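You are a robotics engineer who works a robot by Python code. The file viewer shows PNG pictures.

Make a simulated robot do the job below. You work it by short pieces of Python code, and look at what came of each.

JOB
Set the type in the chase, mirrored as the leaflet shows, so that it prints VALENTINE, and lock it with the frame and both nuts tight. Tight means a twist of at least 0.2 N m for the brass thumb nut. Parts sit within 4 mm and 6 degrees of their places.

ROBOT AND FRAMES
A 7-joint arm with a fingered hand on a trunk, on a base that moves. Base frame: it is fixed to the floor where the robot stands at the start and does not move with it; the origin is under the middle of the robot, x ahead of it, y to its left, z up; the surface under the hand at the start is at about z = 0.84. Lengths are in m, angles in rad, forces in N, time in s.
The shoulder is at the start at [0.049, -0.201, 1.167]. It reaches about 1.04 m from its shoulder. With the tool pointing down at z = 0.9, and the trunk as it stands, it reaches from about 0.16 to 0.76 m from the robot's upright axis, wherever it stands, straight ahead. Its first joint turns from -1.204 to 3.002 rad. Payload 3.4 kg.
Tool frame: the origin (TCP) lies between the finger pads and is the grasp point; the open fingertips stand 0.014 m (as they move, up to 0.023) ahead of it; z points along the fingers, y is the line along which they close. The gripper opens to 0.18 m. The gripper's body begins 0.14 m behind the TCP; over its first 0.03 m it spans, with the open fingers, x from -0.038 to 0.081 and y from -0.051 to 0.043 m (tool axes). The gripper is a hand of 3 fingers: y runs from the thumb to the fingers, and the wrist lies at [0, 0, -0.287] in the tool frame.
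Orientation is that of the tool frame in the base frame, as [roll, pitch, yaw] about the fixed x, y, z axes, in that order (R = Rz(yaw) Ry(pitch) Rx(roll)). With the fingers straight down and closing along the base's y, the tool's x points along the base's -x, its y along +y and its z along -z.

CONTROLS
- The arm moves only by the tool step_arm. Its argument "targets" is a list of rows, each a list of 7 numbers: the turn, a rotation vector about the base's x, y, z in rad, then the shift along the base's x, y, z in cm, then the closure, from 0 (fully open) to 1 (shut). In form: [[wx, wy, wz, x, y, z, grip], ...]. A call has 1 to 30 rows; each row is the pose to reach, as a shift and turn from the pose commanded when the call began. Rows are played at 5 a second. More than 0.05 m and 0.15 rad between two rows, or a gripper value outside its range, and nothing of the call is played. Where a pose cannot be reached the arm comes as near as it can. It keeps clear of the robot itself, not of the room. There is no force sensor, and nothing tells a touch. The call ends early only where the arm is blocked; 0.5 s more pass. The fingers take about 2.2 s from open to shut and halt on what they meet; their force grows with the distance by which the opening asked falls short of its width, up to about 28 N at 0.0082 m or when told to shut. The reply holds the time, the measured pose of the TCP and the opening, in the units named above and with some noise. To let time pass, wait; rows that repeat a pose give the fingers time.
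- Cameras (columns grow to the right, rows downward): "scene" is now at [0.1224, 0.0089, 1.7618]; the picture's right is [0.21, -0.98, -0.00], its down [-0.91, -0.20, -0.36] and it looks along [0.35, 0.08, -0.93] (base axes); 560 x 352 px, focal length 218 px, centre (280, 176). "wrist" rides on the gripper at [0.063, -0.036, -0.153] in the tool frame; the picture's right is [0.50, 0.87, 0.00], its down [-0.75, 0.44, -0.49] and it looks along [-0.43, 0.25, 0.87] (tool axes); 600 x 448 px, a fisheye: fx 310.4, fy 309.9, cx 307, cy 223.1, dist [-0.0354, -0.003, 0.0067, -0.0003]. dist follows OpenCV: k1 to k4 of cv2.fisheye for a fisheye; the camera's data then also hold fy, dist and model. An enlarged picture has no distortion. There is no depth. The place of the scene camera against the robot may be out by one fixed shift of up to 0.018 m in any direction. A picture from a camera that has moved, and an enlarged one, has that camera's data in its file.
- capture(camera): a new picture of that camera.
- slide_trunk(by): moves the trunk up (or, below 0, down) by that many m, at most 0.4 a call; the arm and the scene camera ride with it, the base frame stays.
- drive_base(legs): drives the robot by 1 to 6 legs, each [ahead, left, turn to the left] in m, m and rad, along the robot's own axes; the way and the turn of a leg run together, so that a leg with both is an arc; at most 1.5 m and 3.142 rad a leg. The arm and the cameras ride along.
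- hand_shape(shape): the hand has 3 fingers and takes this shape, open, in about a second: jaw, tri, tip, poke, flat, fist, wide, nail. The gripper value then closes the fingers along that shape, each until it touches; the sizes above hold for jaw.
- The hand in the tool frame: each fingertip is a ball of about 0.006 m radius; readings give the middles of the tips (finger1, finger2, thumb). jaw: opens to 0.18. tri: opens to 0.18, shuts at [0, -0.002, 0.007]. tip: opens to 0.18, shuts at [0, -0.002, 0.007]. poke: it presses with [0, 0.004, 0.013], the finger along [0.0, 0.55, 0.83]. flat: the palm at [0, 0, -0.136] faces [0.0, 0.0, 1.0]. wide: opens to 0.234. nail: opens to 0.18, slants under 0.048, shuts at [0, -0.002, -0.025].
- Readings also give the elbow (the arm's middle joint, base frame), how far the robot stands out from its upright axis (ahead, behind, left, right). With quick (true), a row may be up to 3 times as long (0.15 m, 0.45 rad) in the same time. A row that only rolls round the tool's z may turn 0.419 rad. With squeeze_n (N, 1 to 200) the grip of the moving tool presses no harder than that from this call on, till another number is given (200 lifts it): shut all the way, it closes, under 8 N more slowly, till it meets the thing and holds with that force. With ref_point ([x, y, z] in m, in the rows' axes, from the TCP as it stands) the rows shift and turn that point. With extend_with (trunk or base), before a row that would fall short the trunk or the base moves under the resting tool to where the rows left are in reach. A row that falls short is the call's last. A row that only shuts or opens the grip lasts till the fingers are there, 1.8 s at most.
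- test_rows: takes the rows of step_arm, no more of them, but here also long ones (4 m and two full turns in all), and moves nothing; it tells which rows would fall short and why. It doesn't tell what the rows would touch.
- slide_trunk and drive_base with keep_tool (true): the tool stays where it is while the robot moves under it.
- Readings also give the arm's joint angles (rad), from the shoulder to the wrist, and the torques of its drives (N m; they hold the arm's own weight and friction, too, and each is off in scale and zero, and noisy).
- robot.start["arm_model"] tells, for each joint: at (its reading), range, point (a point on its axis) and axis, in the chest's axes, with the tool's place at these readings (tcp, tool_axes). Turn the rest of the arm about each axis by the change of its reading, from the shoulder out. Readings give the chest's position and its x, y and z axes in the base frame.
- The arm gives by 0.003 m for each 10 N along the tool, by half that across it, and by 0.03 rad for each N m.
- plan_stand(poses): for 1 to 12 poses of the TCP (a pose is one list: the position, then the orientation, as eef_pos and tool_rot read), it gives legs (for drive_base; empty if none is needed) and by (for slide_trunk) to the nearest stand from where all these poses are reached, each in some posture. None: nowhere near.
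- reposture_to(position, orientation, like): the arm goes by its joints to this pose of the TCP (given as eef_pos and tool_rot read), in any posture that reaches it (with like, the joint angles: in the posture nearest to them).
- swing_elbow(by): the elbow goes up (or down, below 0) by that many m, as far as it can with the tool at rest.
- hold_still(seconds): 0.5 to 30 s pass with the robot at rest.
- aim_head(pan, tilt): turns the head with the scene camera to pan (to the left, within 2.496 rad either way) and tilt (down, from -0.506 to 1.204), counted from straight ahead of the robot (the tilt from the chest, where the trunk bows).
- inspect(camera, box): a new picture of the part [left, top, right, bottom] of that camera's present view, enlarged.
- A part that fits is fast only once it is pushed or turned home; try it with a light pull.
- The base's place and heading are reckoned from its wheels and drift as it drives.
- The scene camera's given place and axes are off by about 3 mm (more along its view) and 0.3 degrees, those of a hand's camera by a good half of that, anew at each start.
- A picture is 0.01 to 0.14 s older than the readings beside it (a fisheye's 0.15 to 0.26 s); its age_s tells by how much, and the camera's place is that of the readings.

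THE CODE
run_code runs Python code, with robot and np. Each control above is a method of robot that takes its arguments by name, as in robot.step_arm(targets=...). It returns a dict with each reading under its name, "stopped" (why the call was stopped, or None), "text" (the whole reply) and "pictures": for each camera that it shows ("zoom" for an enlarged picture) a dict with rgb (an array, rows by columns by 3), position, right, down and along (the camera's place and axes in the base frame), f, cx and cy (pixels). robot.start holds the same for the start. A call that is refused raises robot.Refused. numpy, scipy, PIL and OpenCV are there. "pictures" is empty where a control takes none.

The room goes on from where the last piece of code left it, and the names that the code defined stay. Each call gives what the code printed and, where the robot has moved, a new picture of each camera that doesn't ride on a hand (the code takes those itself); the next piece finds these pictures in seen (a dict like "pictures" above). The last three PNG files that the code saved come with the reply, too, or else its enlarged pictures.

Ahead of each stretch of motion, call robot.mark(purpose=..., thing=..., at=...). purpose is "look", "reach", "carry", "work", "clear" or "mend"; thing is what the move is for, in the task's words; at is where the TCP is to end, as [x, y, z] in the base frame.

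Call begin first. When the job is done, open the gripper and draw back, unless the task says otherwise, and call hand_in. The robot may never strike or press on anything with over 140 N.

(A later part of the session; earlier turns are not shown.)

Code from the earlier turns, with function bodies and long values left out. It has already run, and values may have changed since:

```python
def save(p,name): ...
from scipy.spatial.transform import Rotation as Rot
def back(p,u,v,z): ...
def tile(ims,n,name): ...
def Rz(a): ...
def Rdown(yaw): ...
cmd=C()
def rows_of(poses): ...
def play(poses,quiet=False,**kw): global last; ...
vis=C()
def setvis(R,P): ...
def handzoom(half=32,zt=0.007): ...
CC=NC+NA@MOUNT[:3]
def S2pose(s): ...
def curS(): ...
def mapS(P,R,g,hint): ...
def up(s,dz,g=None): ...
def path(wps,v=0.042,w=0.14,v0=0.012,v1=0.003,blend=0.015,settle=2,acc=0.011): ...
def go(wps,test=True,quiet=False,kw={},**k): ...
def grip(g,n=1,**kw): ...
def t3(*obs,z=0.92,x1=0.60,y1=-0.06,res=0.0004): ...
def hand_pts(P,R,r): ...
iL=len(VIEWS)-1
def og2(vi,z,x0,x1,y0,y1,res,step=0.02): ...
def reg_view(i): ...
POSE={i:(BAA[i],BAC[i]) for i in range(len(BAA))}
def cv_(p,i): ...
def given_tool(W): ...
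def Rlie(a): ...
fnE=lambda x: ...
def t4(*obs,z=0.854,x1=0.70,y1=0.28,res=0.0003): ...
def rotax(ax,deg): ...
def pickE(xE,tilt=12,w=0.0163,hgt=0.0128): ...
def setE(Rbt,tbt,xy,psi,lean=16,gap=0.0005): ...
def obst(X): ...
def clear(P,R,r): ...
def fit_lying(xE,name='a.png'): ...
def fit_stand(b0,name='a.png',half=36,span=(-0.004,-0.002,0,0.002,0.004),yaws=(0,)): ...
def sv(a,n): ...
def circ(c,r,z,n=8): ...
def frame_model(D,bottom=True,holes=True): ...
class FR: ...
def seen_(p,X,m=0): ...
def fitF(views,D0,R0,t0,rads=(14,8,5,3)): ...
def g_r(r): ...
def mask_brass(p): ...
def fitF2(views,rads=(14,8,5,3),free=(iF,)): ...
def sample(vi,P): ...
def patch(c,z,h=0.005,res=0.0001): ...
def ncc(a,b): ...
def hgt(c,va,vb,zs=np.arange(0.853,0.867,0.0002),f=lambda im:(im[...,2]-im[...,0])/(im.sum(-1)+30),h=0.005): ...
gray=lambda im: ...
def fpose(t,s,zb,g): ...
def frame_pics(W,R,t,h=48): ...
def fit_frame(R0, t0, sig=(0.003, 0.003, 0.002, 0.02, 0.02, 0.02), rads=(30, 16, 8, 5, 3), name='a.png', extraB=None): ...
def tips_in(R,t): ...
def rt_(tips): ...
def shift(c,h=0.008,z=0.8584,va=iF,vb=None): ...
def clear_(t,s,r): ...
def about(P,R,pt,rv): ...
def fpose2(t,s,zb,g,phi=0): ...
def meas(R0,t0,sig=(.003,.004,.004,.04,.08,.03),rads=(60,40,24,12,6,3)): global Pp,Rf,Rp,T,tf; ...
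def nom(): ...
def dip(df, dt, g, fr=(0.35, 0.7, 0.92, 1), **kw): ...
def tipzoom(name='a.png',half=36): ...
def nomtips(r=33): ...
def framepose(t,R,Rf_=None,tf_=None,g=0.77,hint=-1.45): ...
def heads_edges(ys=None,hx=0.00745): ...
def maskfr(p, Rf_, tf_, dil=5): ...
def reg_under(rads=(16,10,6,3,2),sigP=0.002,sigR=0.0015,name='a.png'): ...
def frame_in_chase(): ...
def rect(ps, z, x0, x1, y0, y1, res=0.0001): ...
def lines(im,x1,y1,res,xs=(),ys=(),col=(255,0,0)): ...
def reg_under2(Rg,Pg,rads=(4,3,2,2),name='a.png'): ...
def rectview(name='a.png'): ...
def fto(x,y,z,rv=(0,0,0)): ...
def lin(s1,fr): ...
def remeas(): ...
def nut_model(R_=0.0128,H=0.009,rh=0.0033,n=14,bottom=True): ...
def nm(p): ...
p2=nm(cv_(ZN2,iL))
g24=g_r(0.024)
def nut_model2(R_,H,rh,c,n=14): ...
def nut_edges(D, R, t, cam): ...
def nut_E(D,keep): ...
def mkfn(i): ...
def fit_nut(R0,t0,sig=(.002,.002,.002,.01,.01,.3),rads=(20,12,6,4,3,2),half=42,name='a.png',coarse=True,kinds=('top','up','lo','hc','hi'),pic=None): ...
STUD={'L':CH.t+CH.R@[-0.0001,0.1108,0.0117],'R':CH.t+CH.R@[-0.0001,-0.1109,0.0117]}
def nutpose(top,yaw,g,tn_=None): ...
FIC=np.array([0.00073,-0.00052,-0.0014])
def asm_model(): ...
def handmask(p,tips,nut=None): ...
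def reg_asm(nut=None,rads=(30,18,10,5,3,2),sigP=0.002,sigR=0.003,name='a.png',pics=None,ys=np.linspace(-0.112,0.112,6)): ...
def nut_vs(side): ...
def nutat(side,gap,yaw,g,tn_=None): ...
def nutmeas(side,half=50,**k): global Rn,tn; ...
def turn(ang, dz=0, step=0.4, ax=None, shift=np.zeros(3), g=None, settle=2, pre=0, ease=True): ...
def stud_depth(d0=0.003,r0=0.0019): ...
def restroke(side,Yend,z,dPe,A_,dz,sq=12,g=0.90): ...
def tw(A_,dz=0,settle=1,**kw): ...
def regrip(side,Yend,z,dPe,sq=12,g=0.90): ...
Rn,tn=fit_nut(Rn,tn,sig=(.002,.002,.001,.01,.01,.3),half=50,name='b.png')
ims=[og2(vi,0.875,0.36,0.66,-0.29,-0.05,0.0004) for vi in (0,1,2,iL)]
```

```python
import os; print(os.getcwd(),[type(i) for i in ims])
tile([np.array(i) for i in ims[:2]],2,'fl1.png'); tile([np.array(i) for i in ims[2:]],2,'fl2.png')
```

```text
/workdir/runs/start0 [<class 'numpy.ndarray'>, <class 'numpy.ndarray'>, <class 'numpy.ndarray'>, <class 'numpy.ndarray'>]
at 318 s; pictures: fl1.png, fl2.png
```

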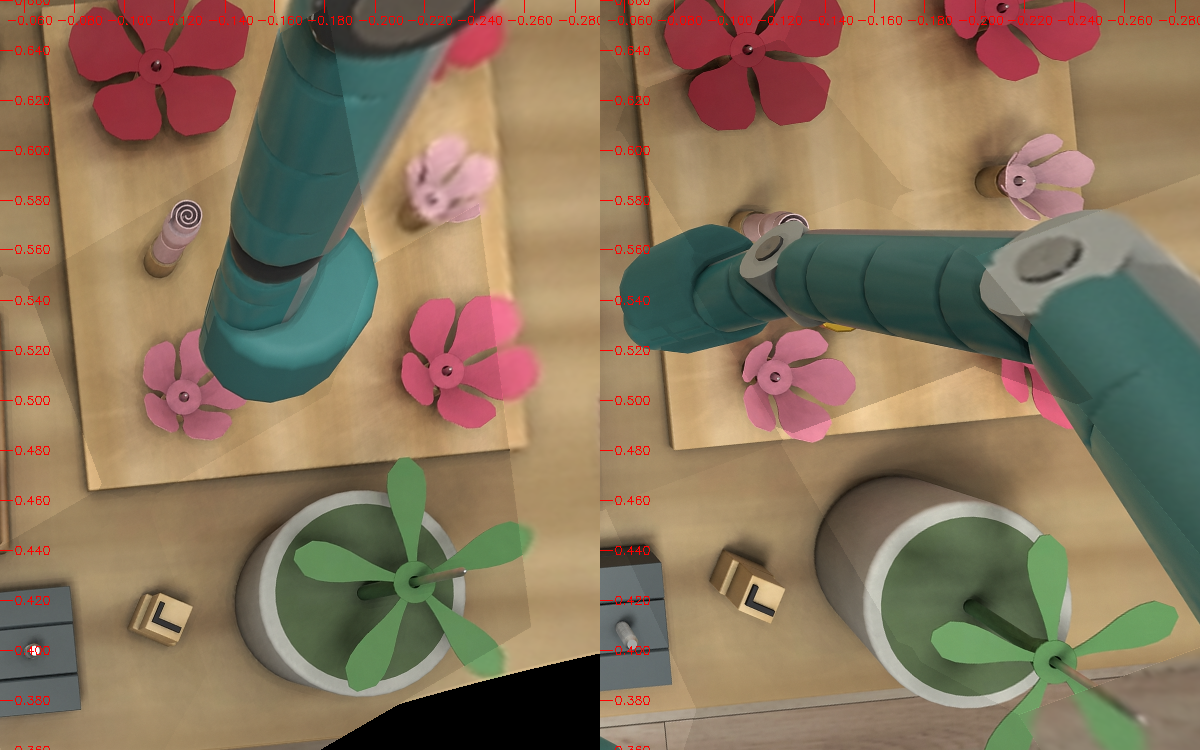

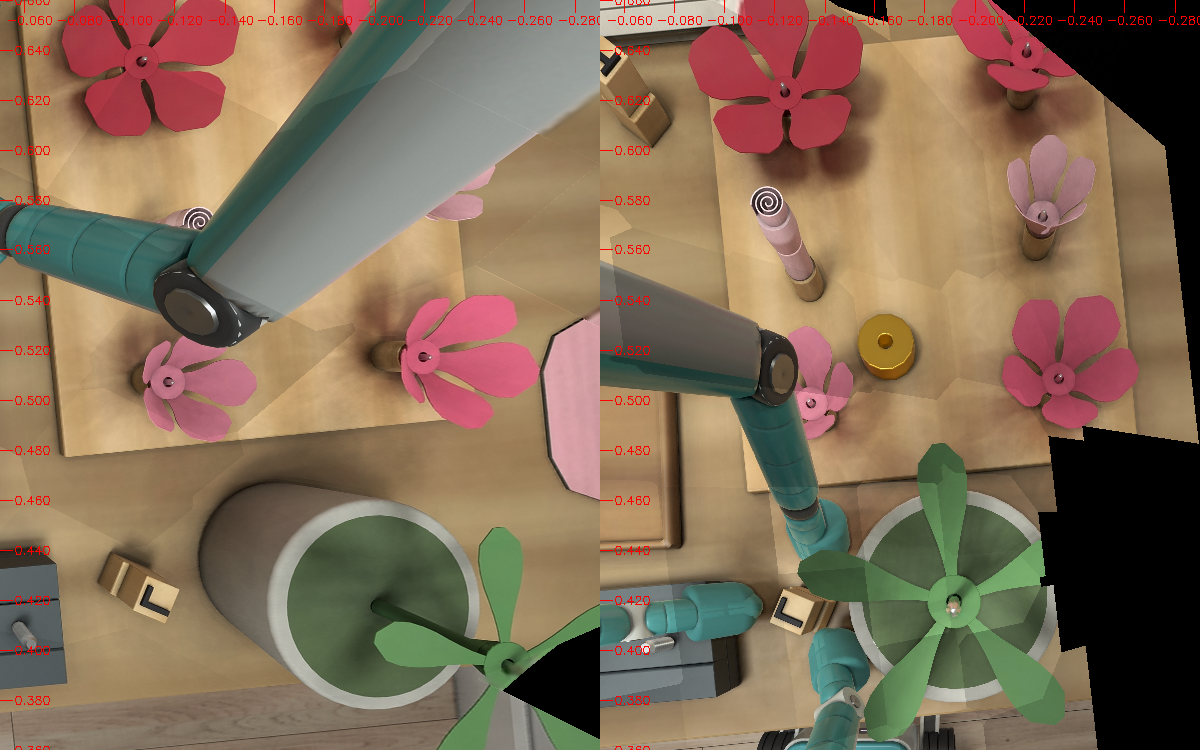

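```python
kw=dict(z=0.875,x1=0.66,y1=-0.05,res=0.0004)
pts={'leaf+x':t3((0,405,458),(1,447,535),(2,497,527),(5,340,443),**kw),'leaf+y':t3((0,295,555),(1,332,637),(2,375,642),(5,198,572),**kw),
'hub':t3((0,414,582),(1,454,661),(2,507,666),(5,353,600),**kw),
'petal-y':t3((1,255,383),(2,256,383),(5,253,380),**kw),'petal+x':t3((1,212,330),(2,207,337),(5,210,327),**kw),'pinkc':t3((0,184,397),(1,175,377),(2,168,382),(5,211,403),**kw),
'bud':t3((0,186,215),(2,198,221),(5,167,202),**kw),'budfoot':t3((0,158,266),(5,210,288),**kw),'pink2':t3((0,402,368),(1,403,372),(5,403,376),**kw),'board':t3((0,89,490),(1,73,448),(2,64,456),(5,147,491),**kw)}
for k,v in pts.items(): print(k,v)
ob=[]
def line_(a,b,r,n=6): 
    for f in np.linspace(0,1,n): ob.append((*(np.array(a)+(np.array(b)-a)*f),r))
pc=pts['pinkc'][0]; 
for a in np.radians(np.arange(0,360,15)):
    tip=pts['petal-y'][0]; rr=np.hypot(*(tip-pc)[:2]); line_(pc,[pc[0]+rr*np.cos(a),pc[1]+rr*np.sin(a),tip[2]],0.001,4)
line_(pc,[pc[0],pc[1],0.845],0.006); b=pts['bud'][0]; line_(b-[0,0,0.003],[b[0],b[1],0.845],0.007,10)
h=pts['hub'][0]; lt=pts['leaf+x'][0]; rr=np.hypot(*(lt-h)[:2])
line_(h,lt,0.006); line_(h,pts['leaf+y'][0],0.006); line_(h,[h[0],h[1],0.947],0.003)
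for a in np.radians(np.arange(0,360,10)): ob.append((0.422+0.04*np.cos(a),-0.191+0.04*np.sin(a),0.8825,0.001))
ob.append((*pts['pink2'][0],0.004)); ob=np.array(ob)
N2=np.array([0.5374,-0.1601,pts['board'][0][2]+0.010]); N2=back(p2,301,311,N2[2]); print(N2)
def room(P,yaw,r):
    best=(9,)
    for Q in hand_pts(P,Rdown(yaw),r):
        rad=np.r_[np.linspace(0.0062,0.009,12),np.full(24,0.0115)]
        d=np.linalg.norm(Q[:,None]-ob[None,:,:3],axis=2)-rad[:,None]-ob[None,:,3]; i,j=np.unravel_index(d.argmin(),d.shape)
        if d[i,j]<best[0]: best=(d[i,j],i,ob[j,:3].round(3))
    return best
for y in range(-40,21,4):
    o=[min((room(N2+[0,0,dz],np.radians(y),0.0235) for dz in np.arange(0.003,0.06,0.004)),key=lambda t:t[0])]; print(y,[(round(a[0]*1000,1),a[1],a[2]) for a in o])
print('right stud',min((room(np.array([*STUD['R'][:2],0.875]),np.radians(y),0.0235) for y in range(0,120,5)),key=lambda t:t[0]))
```

```text
leaf+x (array([ 0.4654, -0.1881,  0.9194]), array([0.0001, 0.0003, 0.0004, 0.0003]))
leaf+y (array([ 0.4304, -0.1489,  0.9199]), array([0.0007, 0.0004, 0.0006, 0.0004]))
hub (array([ 0.4218, -0.1916,  0.9186]), array([0.0001, 0.0001, 0.0003, 0.0004]))
petal-y (array([ 0.5069, -0.1516,  0.8762]), array([0.0001, 0.0002, 0.0003]))
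petal+x (array([ 0.527 , -0.1342,  0.8755]), array([0.001 , 0.0024, 0.0014]))
pinkc (array([ 0.5058, -0.1285,  0.86  ]), array([0.0001, 0.0001, 0.    , 0.0002]))
bud (array([ 0.5692, -0.1218,  0.8843]), array([0.0002, 0.0001, 0.0001]))
budfoot (array([ 0.5677, -0.1221,  0.8454]), array([0.0007, 0.0007]))
pink2 (array([ 0.5113, -0.2115,  0.8743]), array([0.0015, 0.0005, 0.0013]))
board (array([ 0.4707, -0.0918,  0.845 ]), array([0.0003, 0.0003, 0.0002, 0.0002]))
[ 0.53673454 -0.16030523  0.855     ]
-40 [(np.float64(-16.6), np.int64(12), array([ 0.569, -0.122,  0.881]))]
-36 [(np.float64(-14.5), np.int64(12), array([ 0.569, -0.122,  0.881]))]
-32 [(np.float64(-11.2), np.int64(12), array([ 0.569, -0.122,  0.881]))]
-28 [(np.float64(-7.8), np.int64(12), array([ 0.569, -0.122,  0.881]))]
-24 [(np.float64(-4.4), np.int64(12), array([ 0.569, -0.122,  0.881]))]
-20 [(np.float64(-1.0), np.int64(12), array([ 0.569, -0.122,  0.881]))]
-16 [(np.float64(0.9), np.int64(21), array([ 0.465, -0.188,  0.919]))]
-12 [(np.float64(-0.8), np.int64(21), array([ 0.465, -0.188,  0.919]))]
-8 [(np.float64(-1.2), np.int64(21), array([ 0.465, -0.188,  0.919]))]
-4 [(np.float64(-0.3), np.int64(21), array([ 0.465, -0.188,  0.919]))]
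0 [(np.float64(-0.2), np.int64(4), array([ 0.529, -0.128,  0.876]))]
4 [(np.float64(-2.8), np.int64(7), array([ 0.528, -0.123,  0.876]))]
8 [(np.float64(-5.4), np.int64(7), array([ 0.528, -0.123,  0.876]))]
12 [(np.float64(-7.7), np.int64(9), array([ 0.526, -0.117,  0.876]))]
16 [(np.float64(-7.9), np.int64(9), array([ 0.526, -0.117,  0.876]))]
20 [(np.float64(-6.4), np.int64(2), array([ 0.528, -0.134,  0.876]))]
right stud (np.float64(0.01617820259786608), np.int64(19), array([ 0.43 , -0.149,  0.92 ]))
at 318 s; pictures: none, as the robot has not moved
```

```python
robot.mark(purpose='clear',thing='brass thumb nut',at=[float(v) for v in cmd.P+[0,0,0.03]])
r=grip(g24,1); 
vis.dP=np.array([0.0016,-0.0028,0.0005]); vis.dR=Rot.from_rotvec([-0.001,0.0,-0.003]).as_matrix()
Rn,tn=fit_nut(Rn,np.array([0,0,0.003]),sig=(.002,.002,.001,.01,.01,.3),half=50,name='b.png'); print(Rot.from_matrix(Rn).as_euler('xyz').round(3))
FIC[:]=[-0.0003,-0.0003,0.004]
reg_asm(nut=(Rn,tn),rads=(40,30,18,10,5,3,2),sigR=0.004); nut_vs('L'); stud_depth()
```

```text
t 319.2 stop None pos [0.3797, 0.1542, 0.8753] rot [-3.138, -0.002, -2.11] w 0.0327 
 tips [[0.0131, 0.0113, 0.0058], [-0.0181, 0.0069, 0.0057], [0.0009, -0.021, 0.0056]] 
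 q [1.747, 0.609, -1.66, 2.105, -1.543, 1.504, 2.033] tq [22.04, -2.43, 9.04, -1.39, 1.01, 0.09, -0.05] 
 cmd [0.3816 0.1542 0.8755] [-3.141 -0.002 -2.106] 0.802 chest [0.0338, 0.1941, 1.1662] elbow [0.3843, -0.1949, 1.1899]
nut fit [ -2.79   1.44  -1.23 -13.84  -4.04 -40.03] 284 0.76 in tool [-1.4  -2.84  4.16]
[ 3.128 -0.022  0.68 ]
asm reg: shift mm [-3.67 -0.46  0.55] mrad [-0.2 -7.7 10.3] 213 0.81
vis [0.3763 0.1565 0.8756] [-3.1353  0.0025 -2.0923] cmd-vis mm [ 5.27 -2.34 -0.05] mrad [ -0.8   7.7 -13.3]
nut top from stud top (chase axes) mm [-0.51 -0.33  0.42] gap to frame -1.12 tilt mrad [-23.8 -17.1] yaw deg -164.1
stud top below nut top mm -0.31 (blob 0.0 ) r 2.0 side -0.11 -> gap -1.86
at 319 s; pictures: scene, b.png, a.png
```

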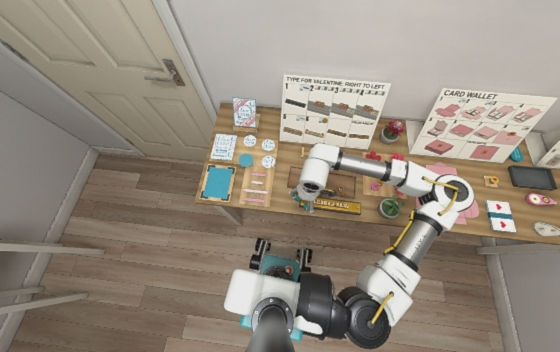

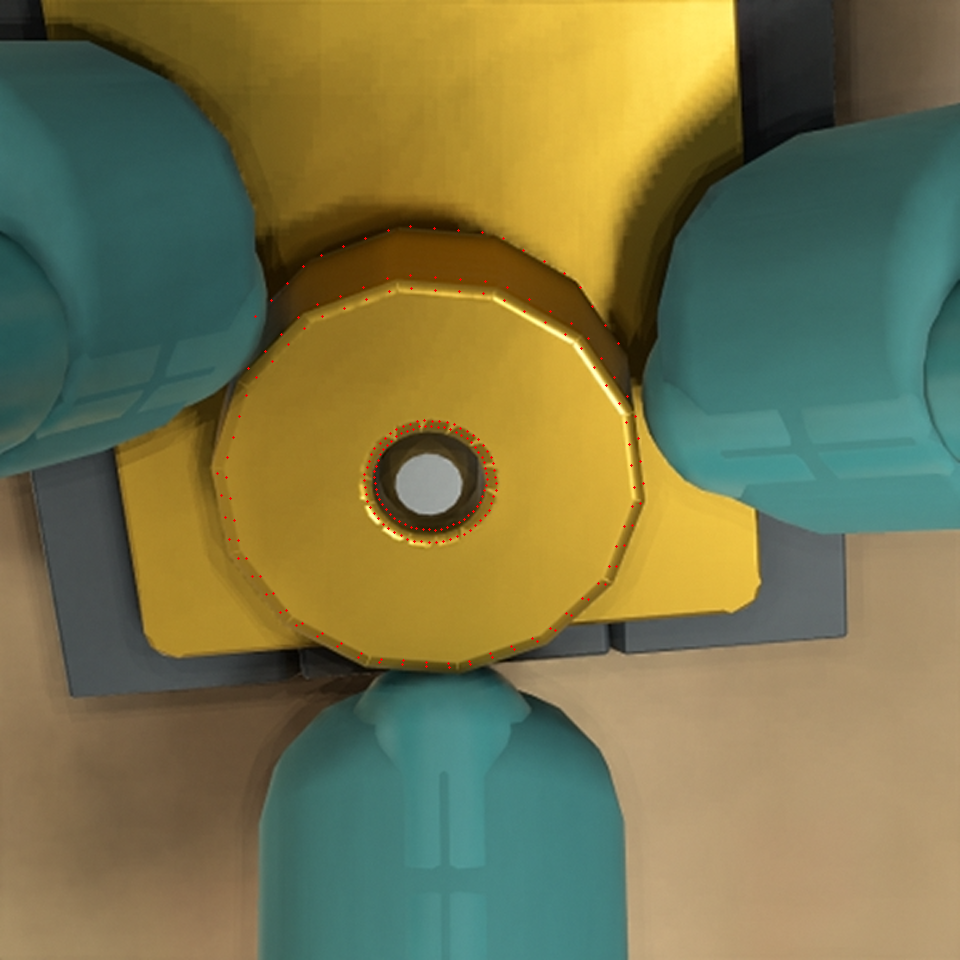

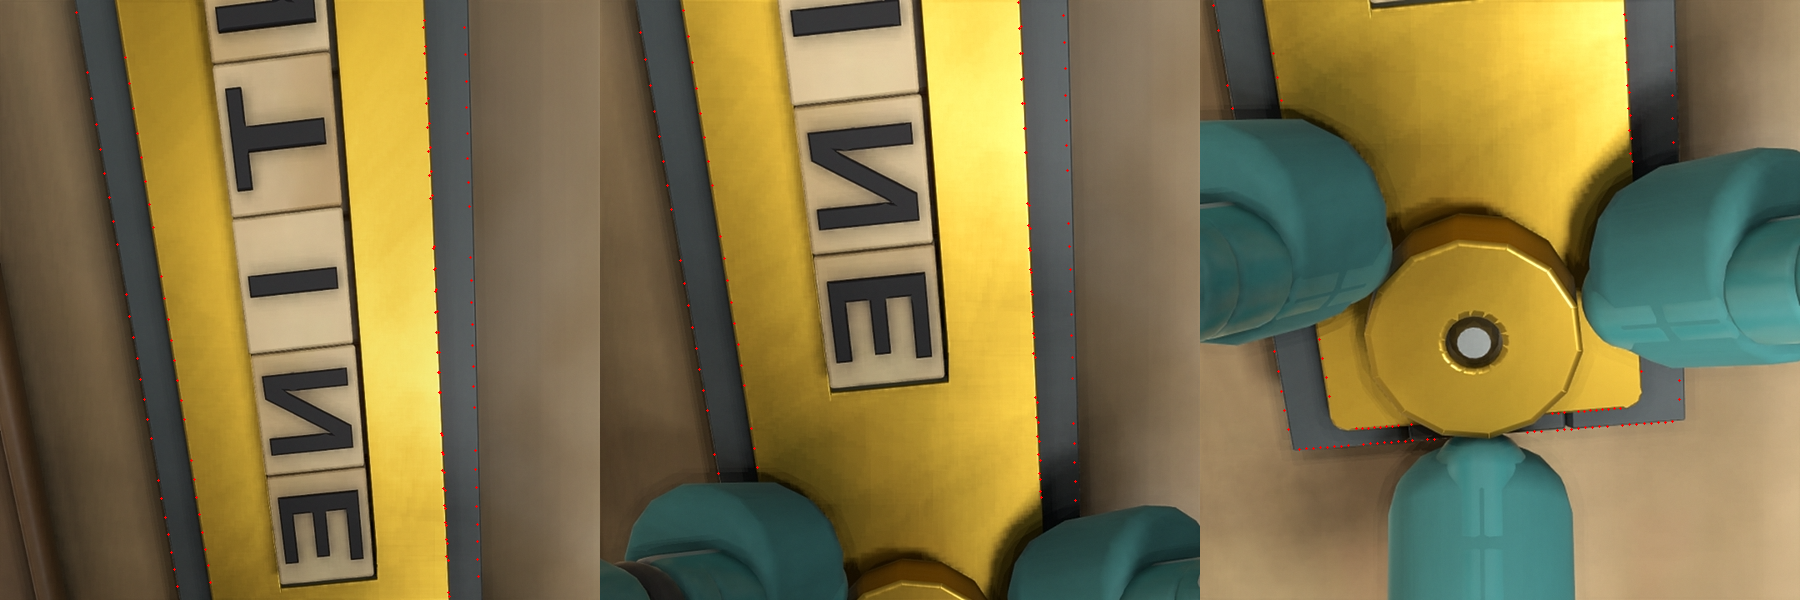

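```python
p=handzoom(half=50); save(p,'b.png')
g225=g_r(0.0226)
vis.dP=np.array([0.0030,-0.0015,0.0012]); vis.dR=Rot.from_rotvec([0.0,0.0,0.003]).as_matrix()
Y2=np.radians(-10)
sN=mapS([N2[0],N2[1],0.903],Rdown(Y2),g225,0); s0=curS()
sA=up(s0,0.040,g24); sB=up(sN,0.016); sB[:2]+=[-0.002,0.012]; sB[3]-=0.05
Ss=path([sA,sB,sN],v0=0.003,settle=3,blend=0.018); print(np.array(Ss)[:,[0,1,2,3,6]].round(3))
print(min((room(s[:3]-vis.dP,s[3],0.024) for s in Ss),key=lambda t:t[0]))
```

```text
[[ 0.382  0.154  0.884 -2.106  0.802]
 [ 0.382  0.154  0.902 -2.103  0.802]
 [ 0.389  0.139  0.915 -2.015  0.802]
 [ 0.4    0.119  0.916 -1.885  0.802]
 [ 0.411  0.097  0.916 -1.749  0.802]
 [ 0.422  0.075  0.917 -1.612  0.802]
 [ 0.434  0.053  0.917 -1.476  0.802]
 [ 0.445  0.031  0.917 -1.339  0.802]
 [ 0.456  0.008  0.918 -1.203  0.802]
 [ 0.468 -0.014  0.918 -1.066  0.802]
 [ 0.479 -0.036  0.918 -0.93   0.802]
 [ 0.49  -0.058  0.919 -0.793  0.802]
 [ 0.502 -0.079  0.919 -0.657  0.802]
 [ 0.512 -0.099  0.919 -0.534  0.802]
 [ 0.521 -0.116  0.92  -0.429  0.802]
 [ 0.528 -0.131  0.92  -0.341  0.802]
 [ 0.534 -0.142  0.919 -0.27   0.802]
 [ 0.538 -0.152  0.916 -0.217  0.802]
 [ 0.539 -0.158  0.909 -0.185  0.802]
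 [ 0.54  -0.162  0.904 -0.172  0.818]
 [ 0.54  -0.162  0.904 -0.172  0.818]
 [ 0.54  -0.162  0.904 -0.172  0.818]
 [ 0.54  -0.162  0.904 -0.172  0.818]]
(np.float64(0.01097369922106038), np.int64(12), array([ 0.465, -0.188,  0.919]))
at 319 s; pictures: b.png
```

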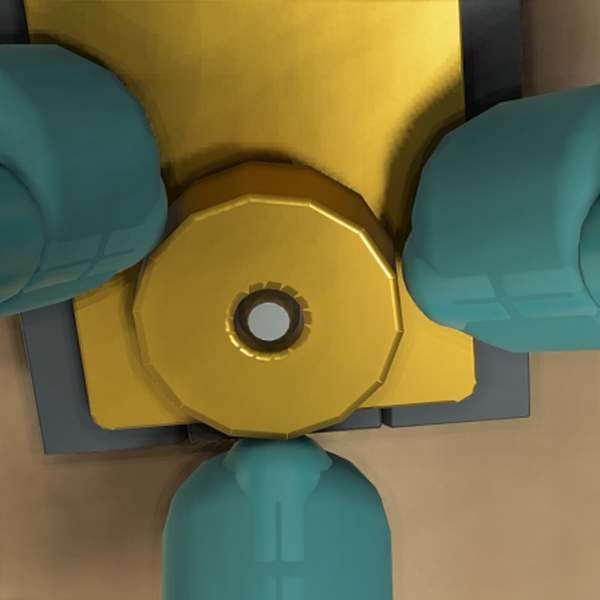

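```python
robot.mark(purpose='reach',thing='second brass thumb nut',at=[float(N2[0]),float(N2[1]),float(N2[2]+0.003)])
ps=[S2pose(up(s0,0.0006,g24)),S2pose(up(s0,0.003,g24))]+[S2pose(s) for s in Ss]
print(robot.test_rows(targets=rows_of(ps))['text'])
r=play(ps); cmd.yaw=Ss[-1][3]
R_=vis.dR.T@cmd.R; P_=cmd.P-vis.dP
Rn,tn=fit_nut(R_.T,R_.T@(N2-P_),sig=(.003,.003,.001,.005,.005,.3),half=50,name='b.png'); save(fit_nut.W,'w.png')
```

```text
every row is in reach
fingertips at the last pose, as now bent (base frame): [[0.548, -0.174, 0.897], [0.518, -0.165, 0.897], [0.541, -0.14, 0.897]]
t 324.3 stop None pos [0.5379, -0.1607, 0.903] rot [3.142, 0.001, -0.175] w 0.0319 
 tips [[0.0177, 0.0119, 0.0064], [-0.0191, 0.0112, 0.0078], [0.0004, -0.0225, 0.0072]] 
 q [1.712, 1.161, -1.566, 1.62, -1.557, 1.618, -0.935] tq [20.03, -2.82, 9.87, -1.2, 0.88, -0.08, -0.05] 
 cmd [ 0.5397 -0.1618  0.9042] [ 3.142  0.    -0.172] 0.818 chest [0.0331, 0.191, 1.1692] elbow [0.2316, -0.3465, 1.1792]
nut fit [   0.47   -0.05    1.21   -2.28   16.66 1616.48] 347 0.83 in tool [ 0.47 -0.04 46.79]
at 324 s; pictures: scene, b.png, w.png
```

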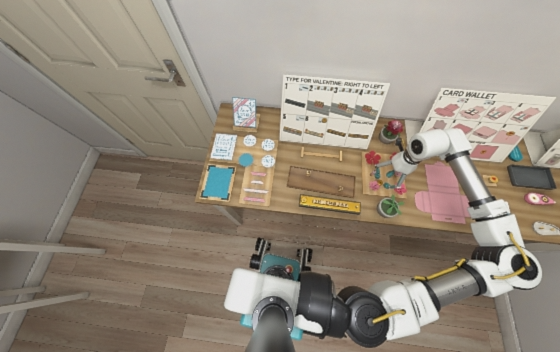

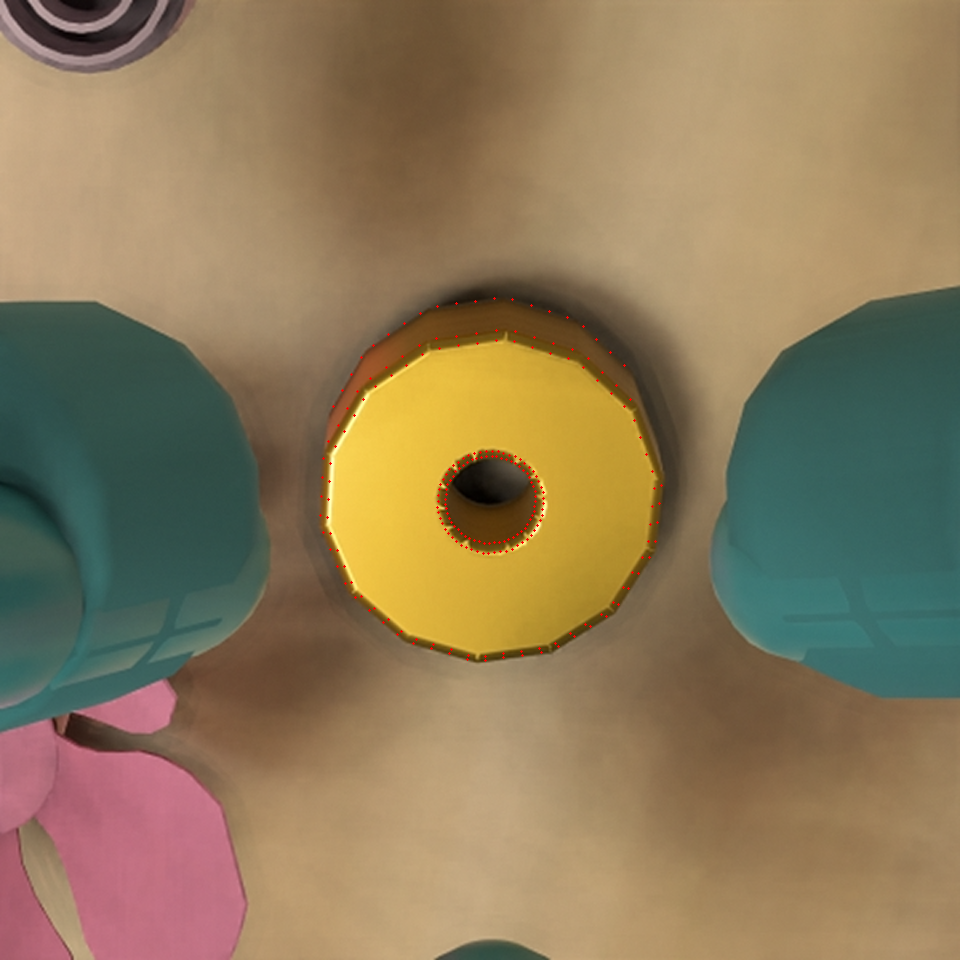

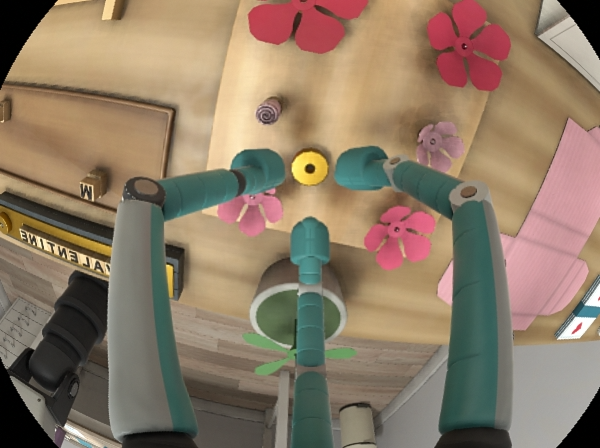

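```python
tn_=tn*(1+0.6/200); tn_=CC+(tn-CC)*((47.4/1000-CC[2])/(tn[2]-CC[2])); print(tn_)
setvis(R_,N2-R_@tn_); Rn2=R_@Rn
sG=mapS(N2+[0,0,0.0030],Rdown(Y2),g225,0); print((sG-curS()).round(4))
r=go([sG],v0=0.004,v1=0.002,v=0.014,settle=2)
R_=vis.dR.T@cmd.R; P_=cmd.P-vis.dP
Rn,tn=fit_nut(R_.T@Rz(np.arctan2(Rn2[1,0],Rn2[0,0])),R_.T@(N2-P_),sig=(.002,.002,.001,.005,.005,.3),half=50,name='b.png'); save(fit_nut.W,'w.png')
```

```text
[0.00028276 0.00007841 0.0474    ]
vis [ 0.5365 -0.1602  0.9024] [ 3.1416  0.     -0.1745] cmd-vis mm [ 3.26 -1.63  1.8 ] mrad [-0.  0.  3.]
[ 0.0003 -0.0001 -0.0444  0.      0.      0.      0.    ]
t 325.8 stop None pos [0.538, -0.1607, 0.8602] rot [3.142, 0.0, -0.175] w 0.032 
 tips [[0.0177, 0.0119, 0.0064], [-0.0192, 0.0113, 0.0074], [0.0004, -0.0225, 0.0072]] 
 q [1.641, 1.161, -1.583, 1.62, -1.59, 1.536, -0.935] tq [18.56, -1.78, 9.25, -1.29, 0.7, -0.21, -0.1] 
 cmd [ 0.54   -0.1619  0.8598] [ 3.142  0.    -0.172] 0.818 chest [0.0328, 0.1911, 1.1693] elbow [0.2336, -0.343, 1.1646]
nut fit [ 0.06 -0.23 -0.87 21.46  7.2   1.88] 344 0.88 in tool [ 0.21 -0.11  3.87]
at 326 s; pictures: scene, b.png, w.png
```

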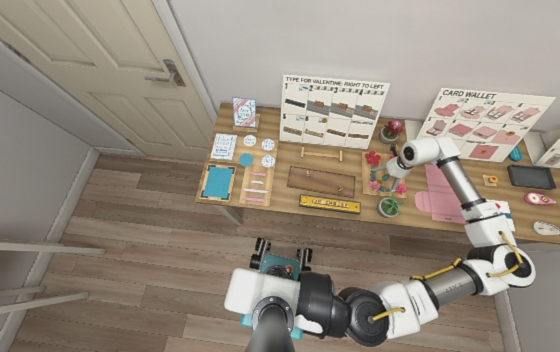

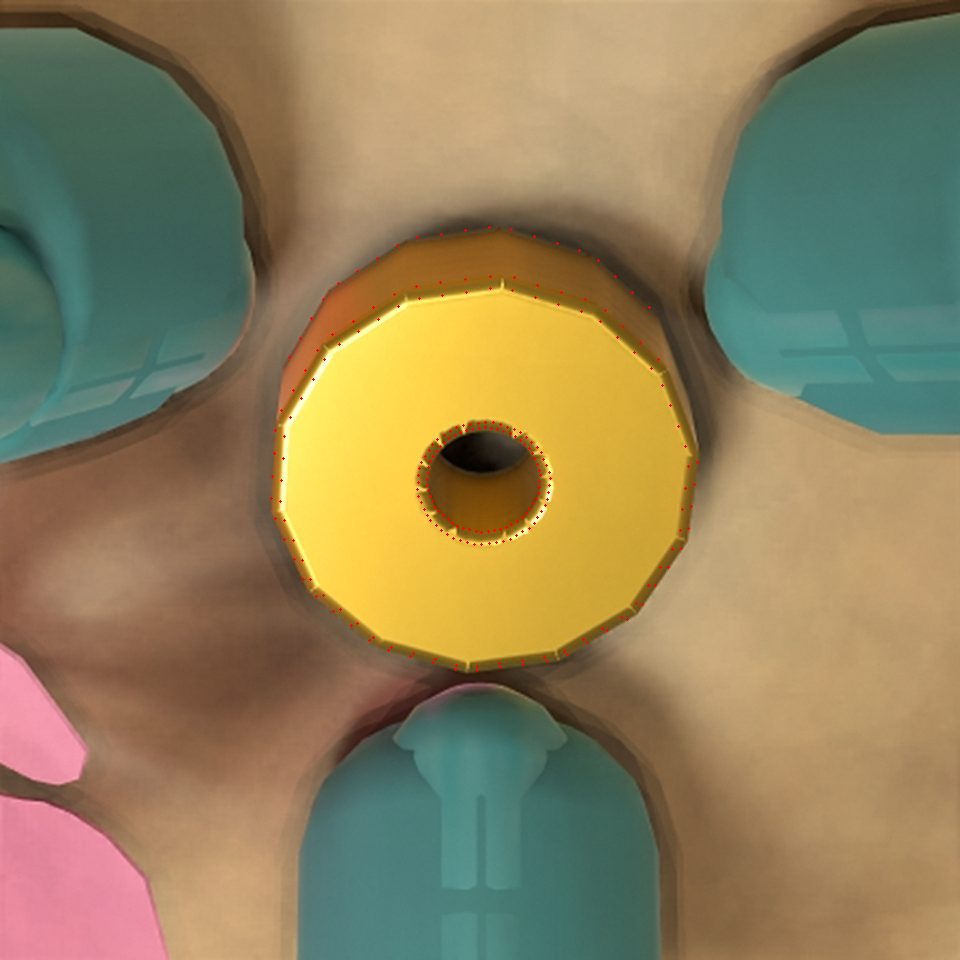

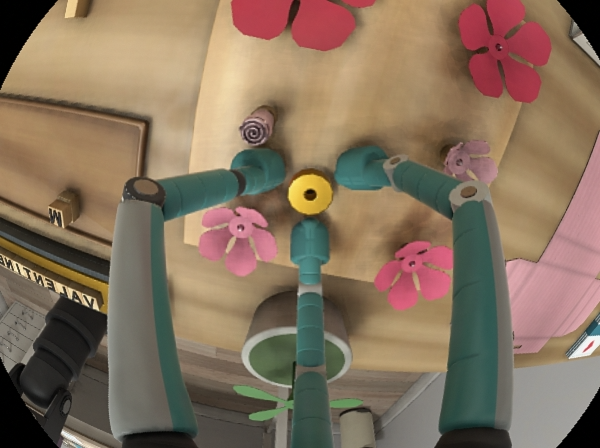

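```python
r=grip(0.90,1,squeeze_n=12); print(rt_(r['fingertips']).tolist())
Rn,tn=fit_nut(Rn,tn,sig=(.002,.002,.001,.02,.02,.3),half=50,name='b.png'); print(Rot.from_matrix(Rn).as_euler('xyz').round(3))
vis.dP=np.array([0.0022,-0.0025,0.0012]); vis.dR=Rot.from_rotvec([0.0,0.0,0.004]).as_matrix()
Y0=np.radians(120)
sE=nutpose(STUD['R']+[0,0,0.018],Y0,0.90); s0=curS(); sA=up(s0,0.056)
sM=sA.copy(); sM[:2]=[0.478,-0.088]; sM[3]=s0[3]+0.55*(sE[3]-s0[3])
sB=up(sE,0.016); sB[:2]+=[0.008,0.0]; sB[3]-=0.08
Ss=path([sA,sM,sB,sE],v0=0.004,settle=3,blend=0.012,w=0.145); print(np.array(Ss)[:,[0,1,2,3,6]].round(3))
print([round(room(s[:3]-vis.dP,s[3],0.017)[0]*1000) for s in Ss])
ps=[S2pose(s) for s in Ss]; print(len(ps),robot.test_rows(targets=rows_of(ps[-30:]))['text'])
```

```text
t 326.8 stop None pos [0.5383, -0.1614, 0.8587] rot [3.142, 0.001, -0.175] w 0.0231 
 tips [[0.0133, 0.0078, 0.0064], [-0.0148, 0.0093, 0.0071], [0.0, -0.0151, 0.0065]] 
 q [1.641, 1.161, -1.583, 1.62, -1.59, 1.536, -0.935] tq [19.43, -1.04, 9.67, -1.17, 0.88, -0.03, -0.07] 
 cmd [ 0.54   -0.1619  0.8598] [ 3.142  0.    -0.172] 0.9 chest [0.0329, 0.1911, 1.1692] elbow [0.2336, -0.343, 1.1646]
[[15.4, 0.1, 6.4], [17.5, -0.7, 7.1], [15.1, -0.0, 6.5]]
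nut fit [ 0.65  0.45  1.05  2.2  11.18 10.46] 275 0.85 in tool [-0.35 -0.65  2.82]
[-3.118 -0.018 -1.804]
[[ 0.54  -0.162  0.869 -0.172  0.9  ]
 [ 0.54  -0.162  0.889 -0.172  0.9  ]
 [ 0.538 -0.16   0.915 -0.131  0.9  ]
 [ 0.531 -0.151  0.916  0.007  0.9  ]
 [ 0.524 -0.143  0.916  0.15   0.9  ]
 [ 0.517 -0.134  0.916  0.292  0.9  ]
 [ 0.51  -0.126  0.916  0.435  0.9  ]
 [ 0.503 -0.118  0.916  0.578  0.9  ]
 [ 0.496 -0.109  0.916  0.721  0.9  ]
 [ 0.489 -0.101  0.916  0.863  0.9  ]
 [ 0.482 -0.092  0.916  1.006  0.9  ]
 [ 0.473 -0.086  0.915  1.149  0.9  ]
 [ 0.463 -0.083  0.914  1.291  0.9  ]
 [ 0.453 -0.08   0.913  1.434  0.9  ]
 [ 0.442 -0.076  0.912  1.576  0.9  ]
 [ 0.433 -0.073  0.911  1.706  0.9  ]
 [ 0.425 -0.071  0.91   1.818  0.9  ]
 [ 0.419 -0.068  0.91   1.91   0.9  ]
 [ 0.413 -0.067  0.908  1.985  0.9  ]
 [ 0.409 -0.066  0.904  2.041  0.9  ]
 [ 0.405 -0.066  0.897  2.079  0.9  ]
 [ 0.403 -0.066  0.893  2.098  0.9  ]
 [ 0.403 -0.066  0.893  2.098  0.9  ]
 [ 0.403 -0.066  0.893  2.098  0.9  ]
 [ 0.403 -0.066  0.893  2.098  0.9  ]]
[5, 8, 19, 18, 17, 18, 20, 24, 24, 24, 26, 30, 33, 33, 33, 35, 38, 41, 44, 45, 45, 46, 46, 46, 46]
25 every row is in reach
fingertips at the last pose, as now bent (base frame): [[0.401, -0.05, 0.885], [0.416, -0.073, 0.885], [0.388, -0.072, 0.886]]
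at 327 s; pictures: scene, b.png
```

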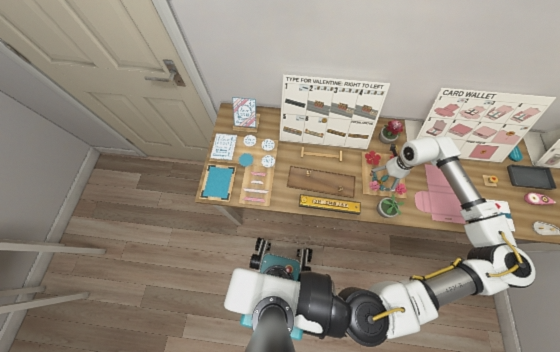

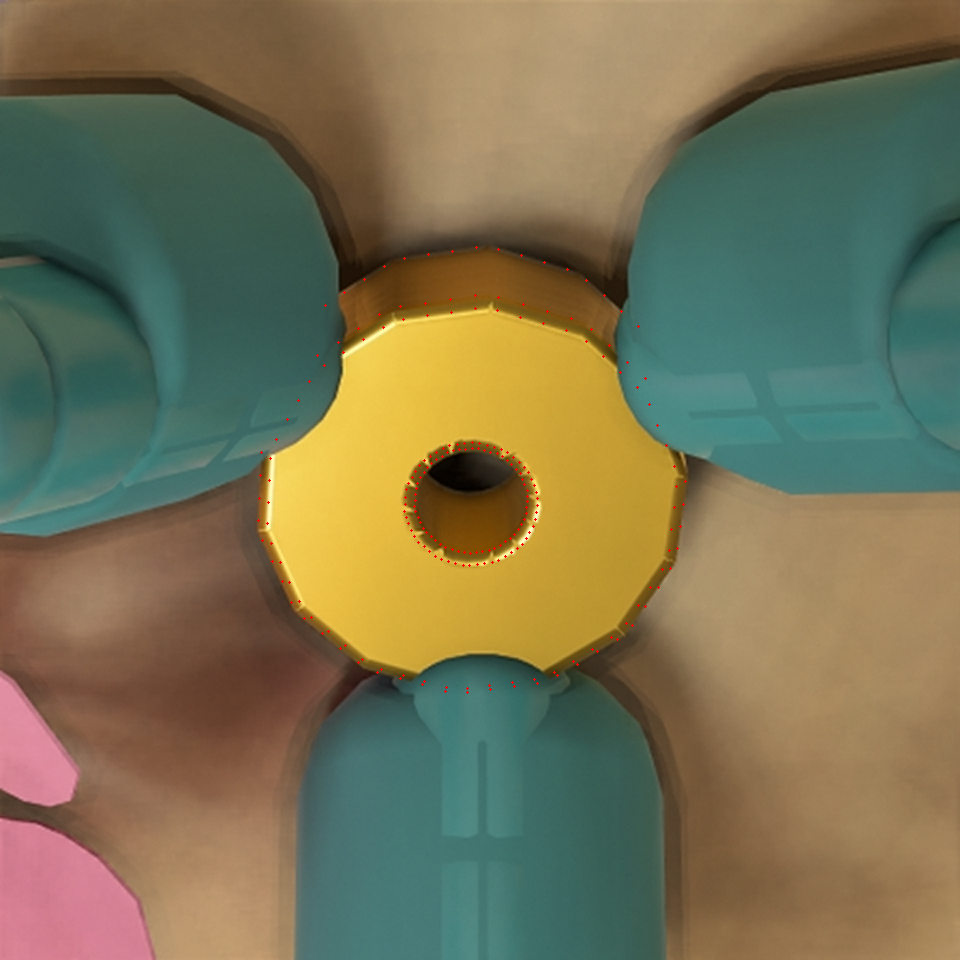

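```python
robot.mark(purpose='carry',thing='second brass thumb nut',at=[float(v) for v in STUD['R']+[0,0,0.008]])
r=play(ps); cmd.yaw=Ss[-1][3]
Rn=Rn@Rot.from_rotvec([0,0,0]).as_matrix(); Rn=Rot.from_euler('xyz',[np.pi,0,Rot.from_matrix(Rn).as_euler('xyz')[2]]).as_matrix()
Rn,tn=fit_nut(Rn,tn,sig=(.002,.002,.001,.02,.02,.3),half=50,name='b.png'); print(Rot.from_matrix(Rn).as_euler('xyz').round(3)); save(fit_nut.W,'w.png')
reg_asm(nut=(Rn,tn),rads=(60,40,30,18,10,5,3,2),sigP=0.004); nut_vs('R')
```

```text
t 331.9 stop None pos [0.4018, -0.0649, 0.8914] rot [-3.139, -0.003, 2.094] w 0.0235 
 tips [[0.0129, 0.0092, 0.0068], [-0.0144, 0.0077, 0.0064], [0.0, -0.0151, 0.0065]] 
 q [1.625, 1.239, -1.51, 2.129, -1.566, 1.606, -2.773] tq [16.18, -0.78, 9.21, -1.44, 1.02, -0.01, -0.05] 
 cmd [ 0.403 -0.066  0.893] [3.142 0.    2.098] 0.9 chest [0.0296, 0.1914, 1.1761] elbow [0.2046, -0.3562, 1.1719]
nut fit [ -0.7    0.73   1.   -29.44 -20.03 -62.57] 246 0.67 in tool [-0.9   0.2   1.82]
[ 3.113  0.022 -1.741]
asm reg: shift mm [ 1.26 -0.63 -0.3 ] mrad [ 7.5 -6.  17.5] 590 0.79
vis [ 0.4021 -0.0641  0.8915] [ 3.1327 -0.0034  2.112 ] cmd-vis mm [ 0.94 -1.87  1.5 ] mrad [ -7.5   5.9 -13.5]
nut top from stud top (chase axes) mm [ 2.23 -0.86 18.71] gap to frame 17.16 tilt mrad [ 27.5 -17.2] yaw deg -144.5
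at 332 s; pictures: scene, b.png, w.png, a.png
```

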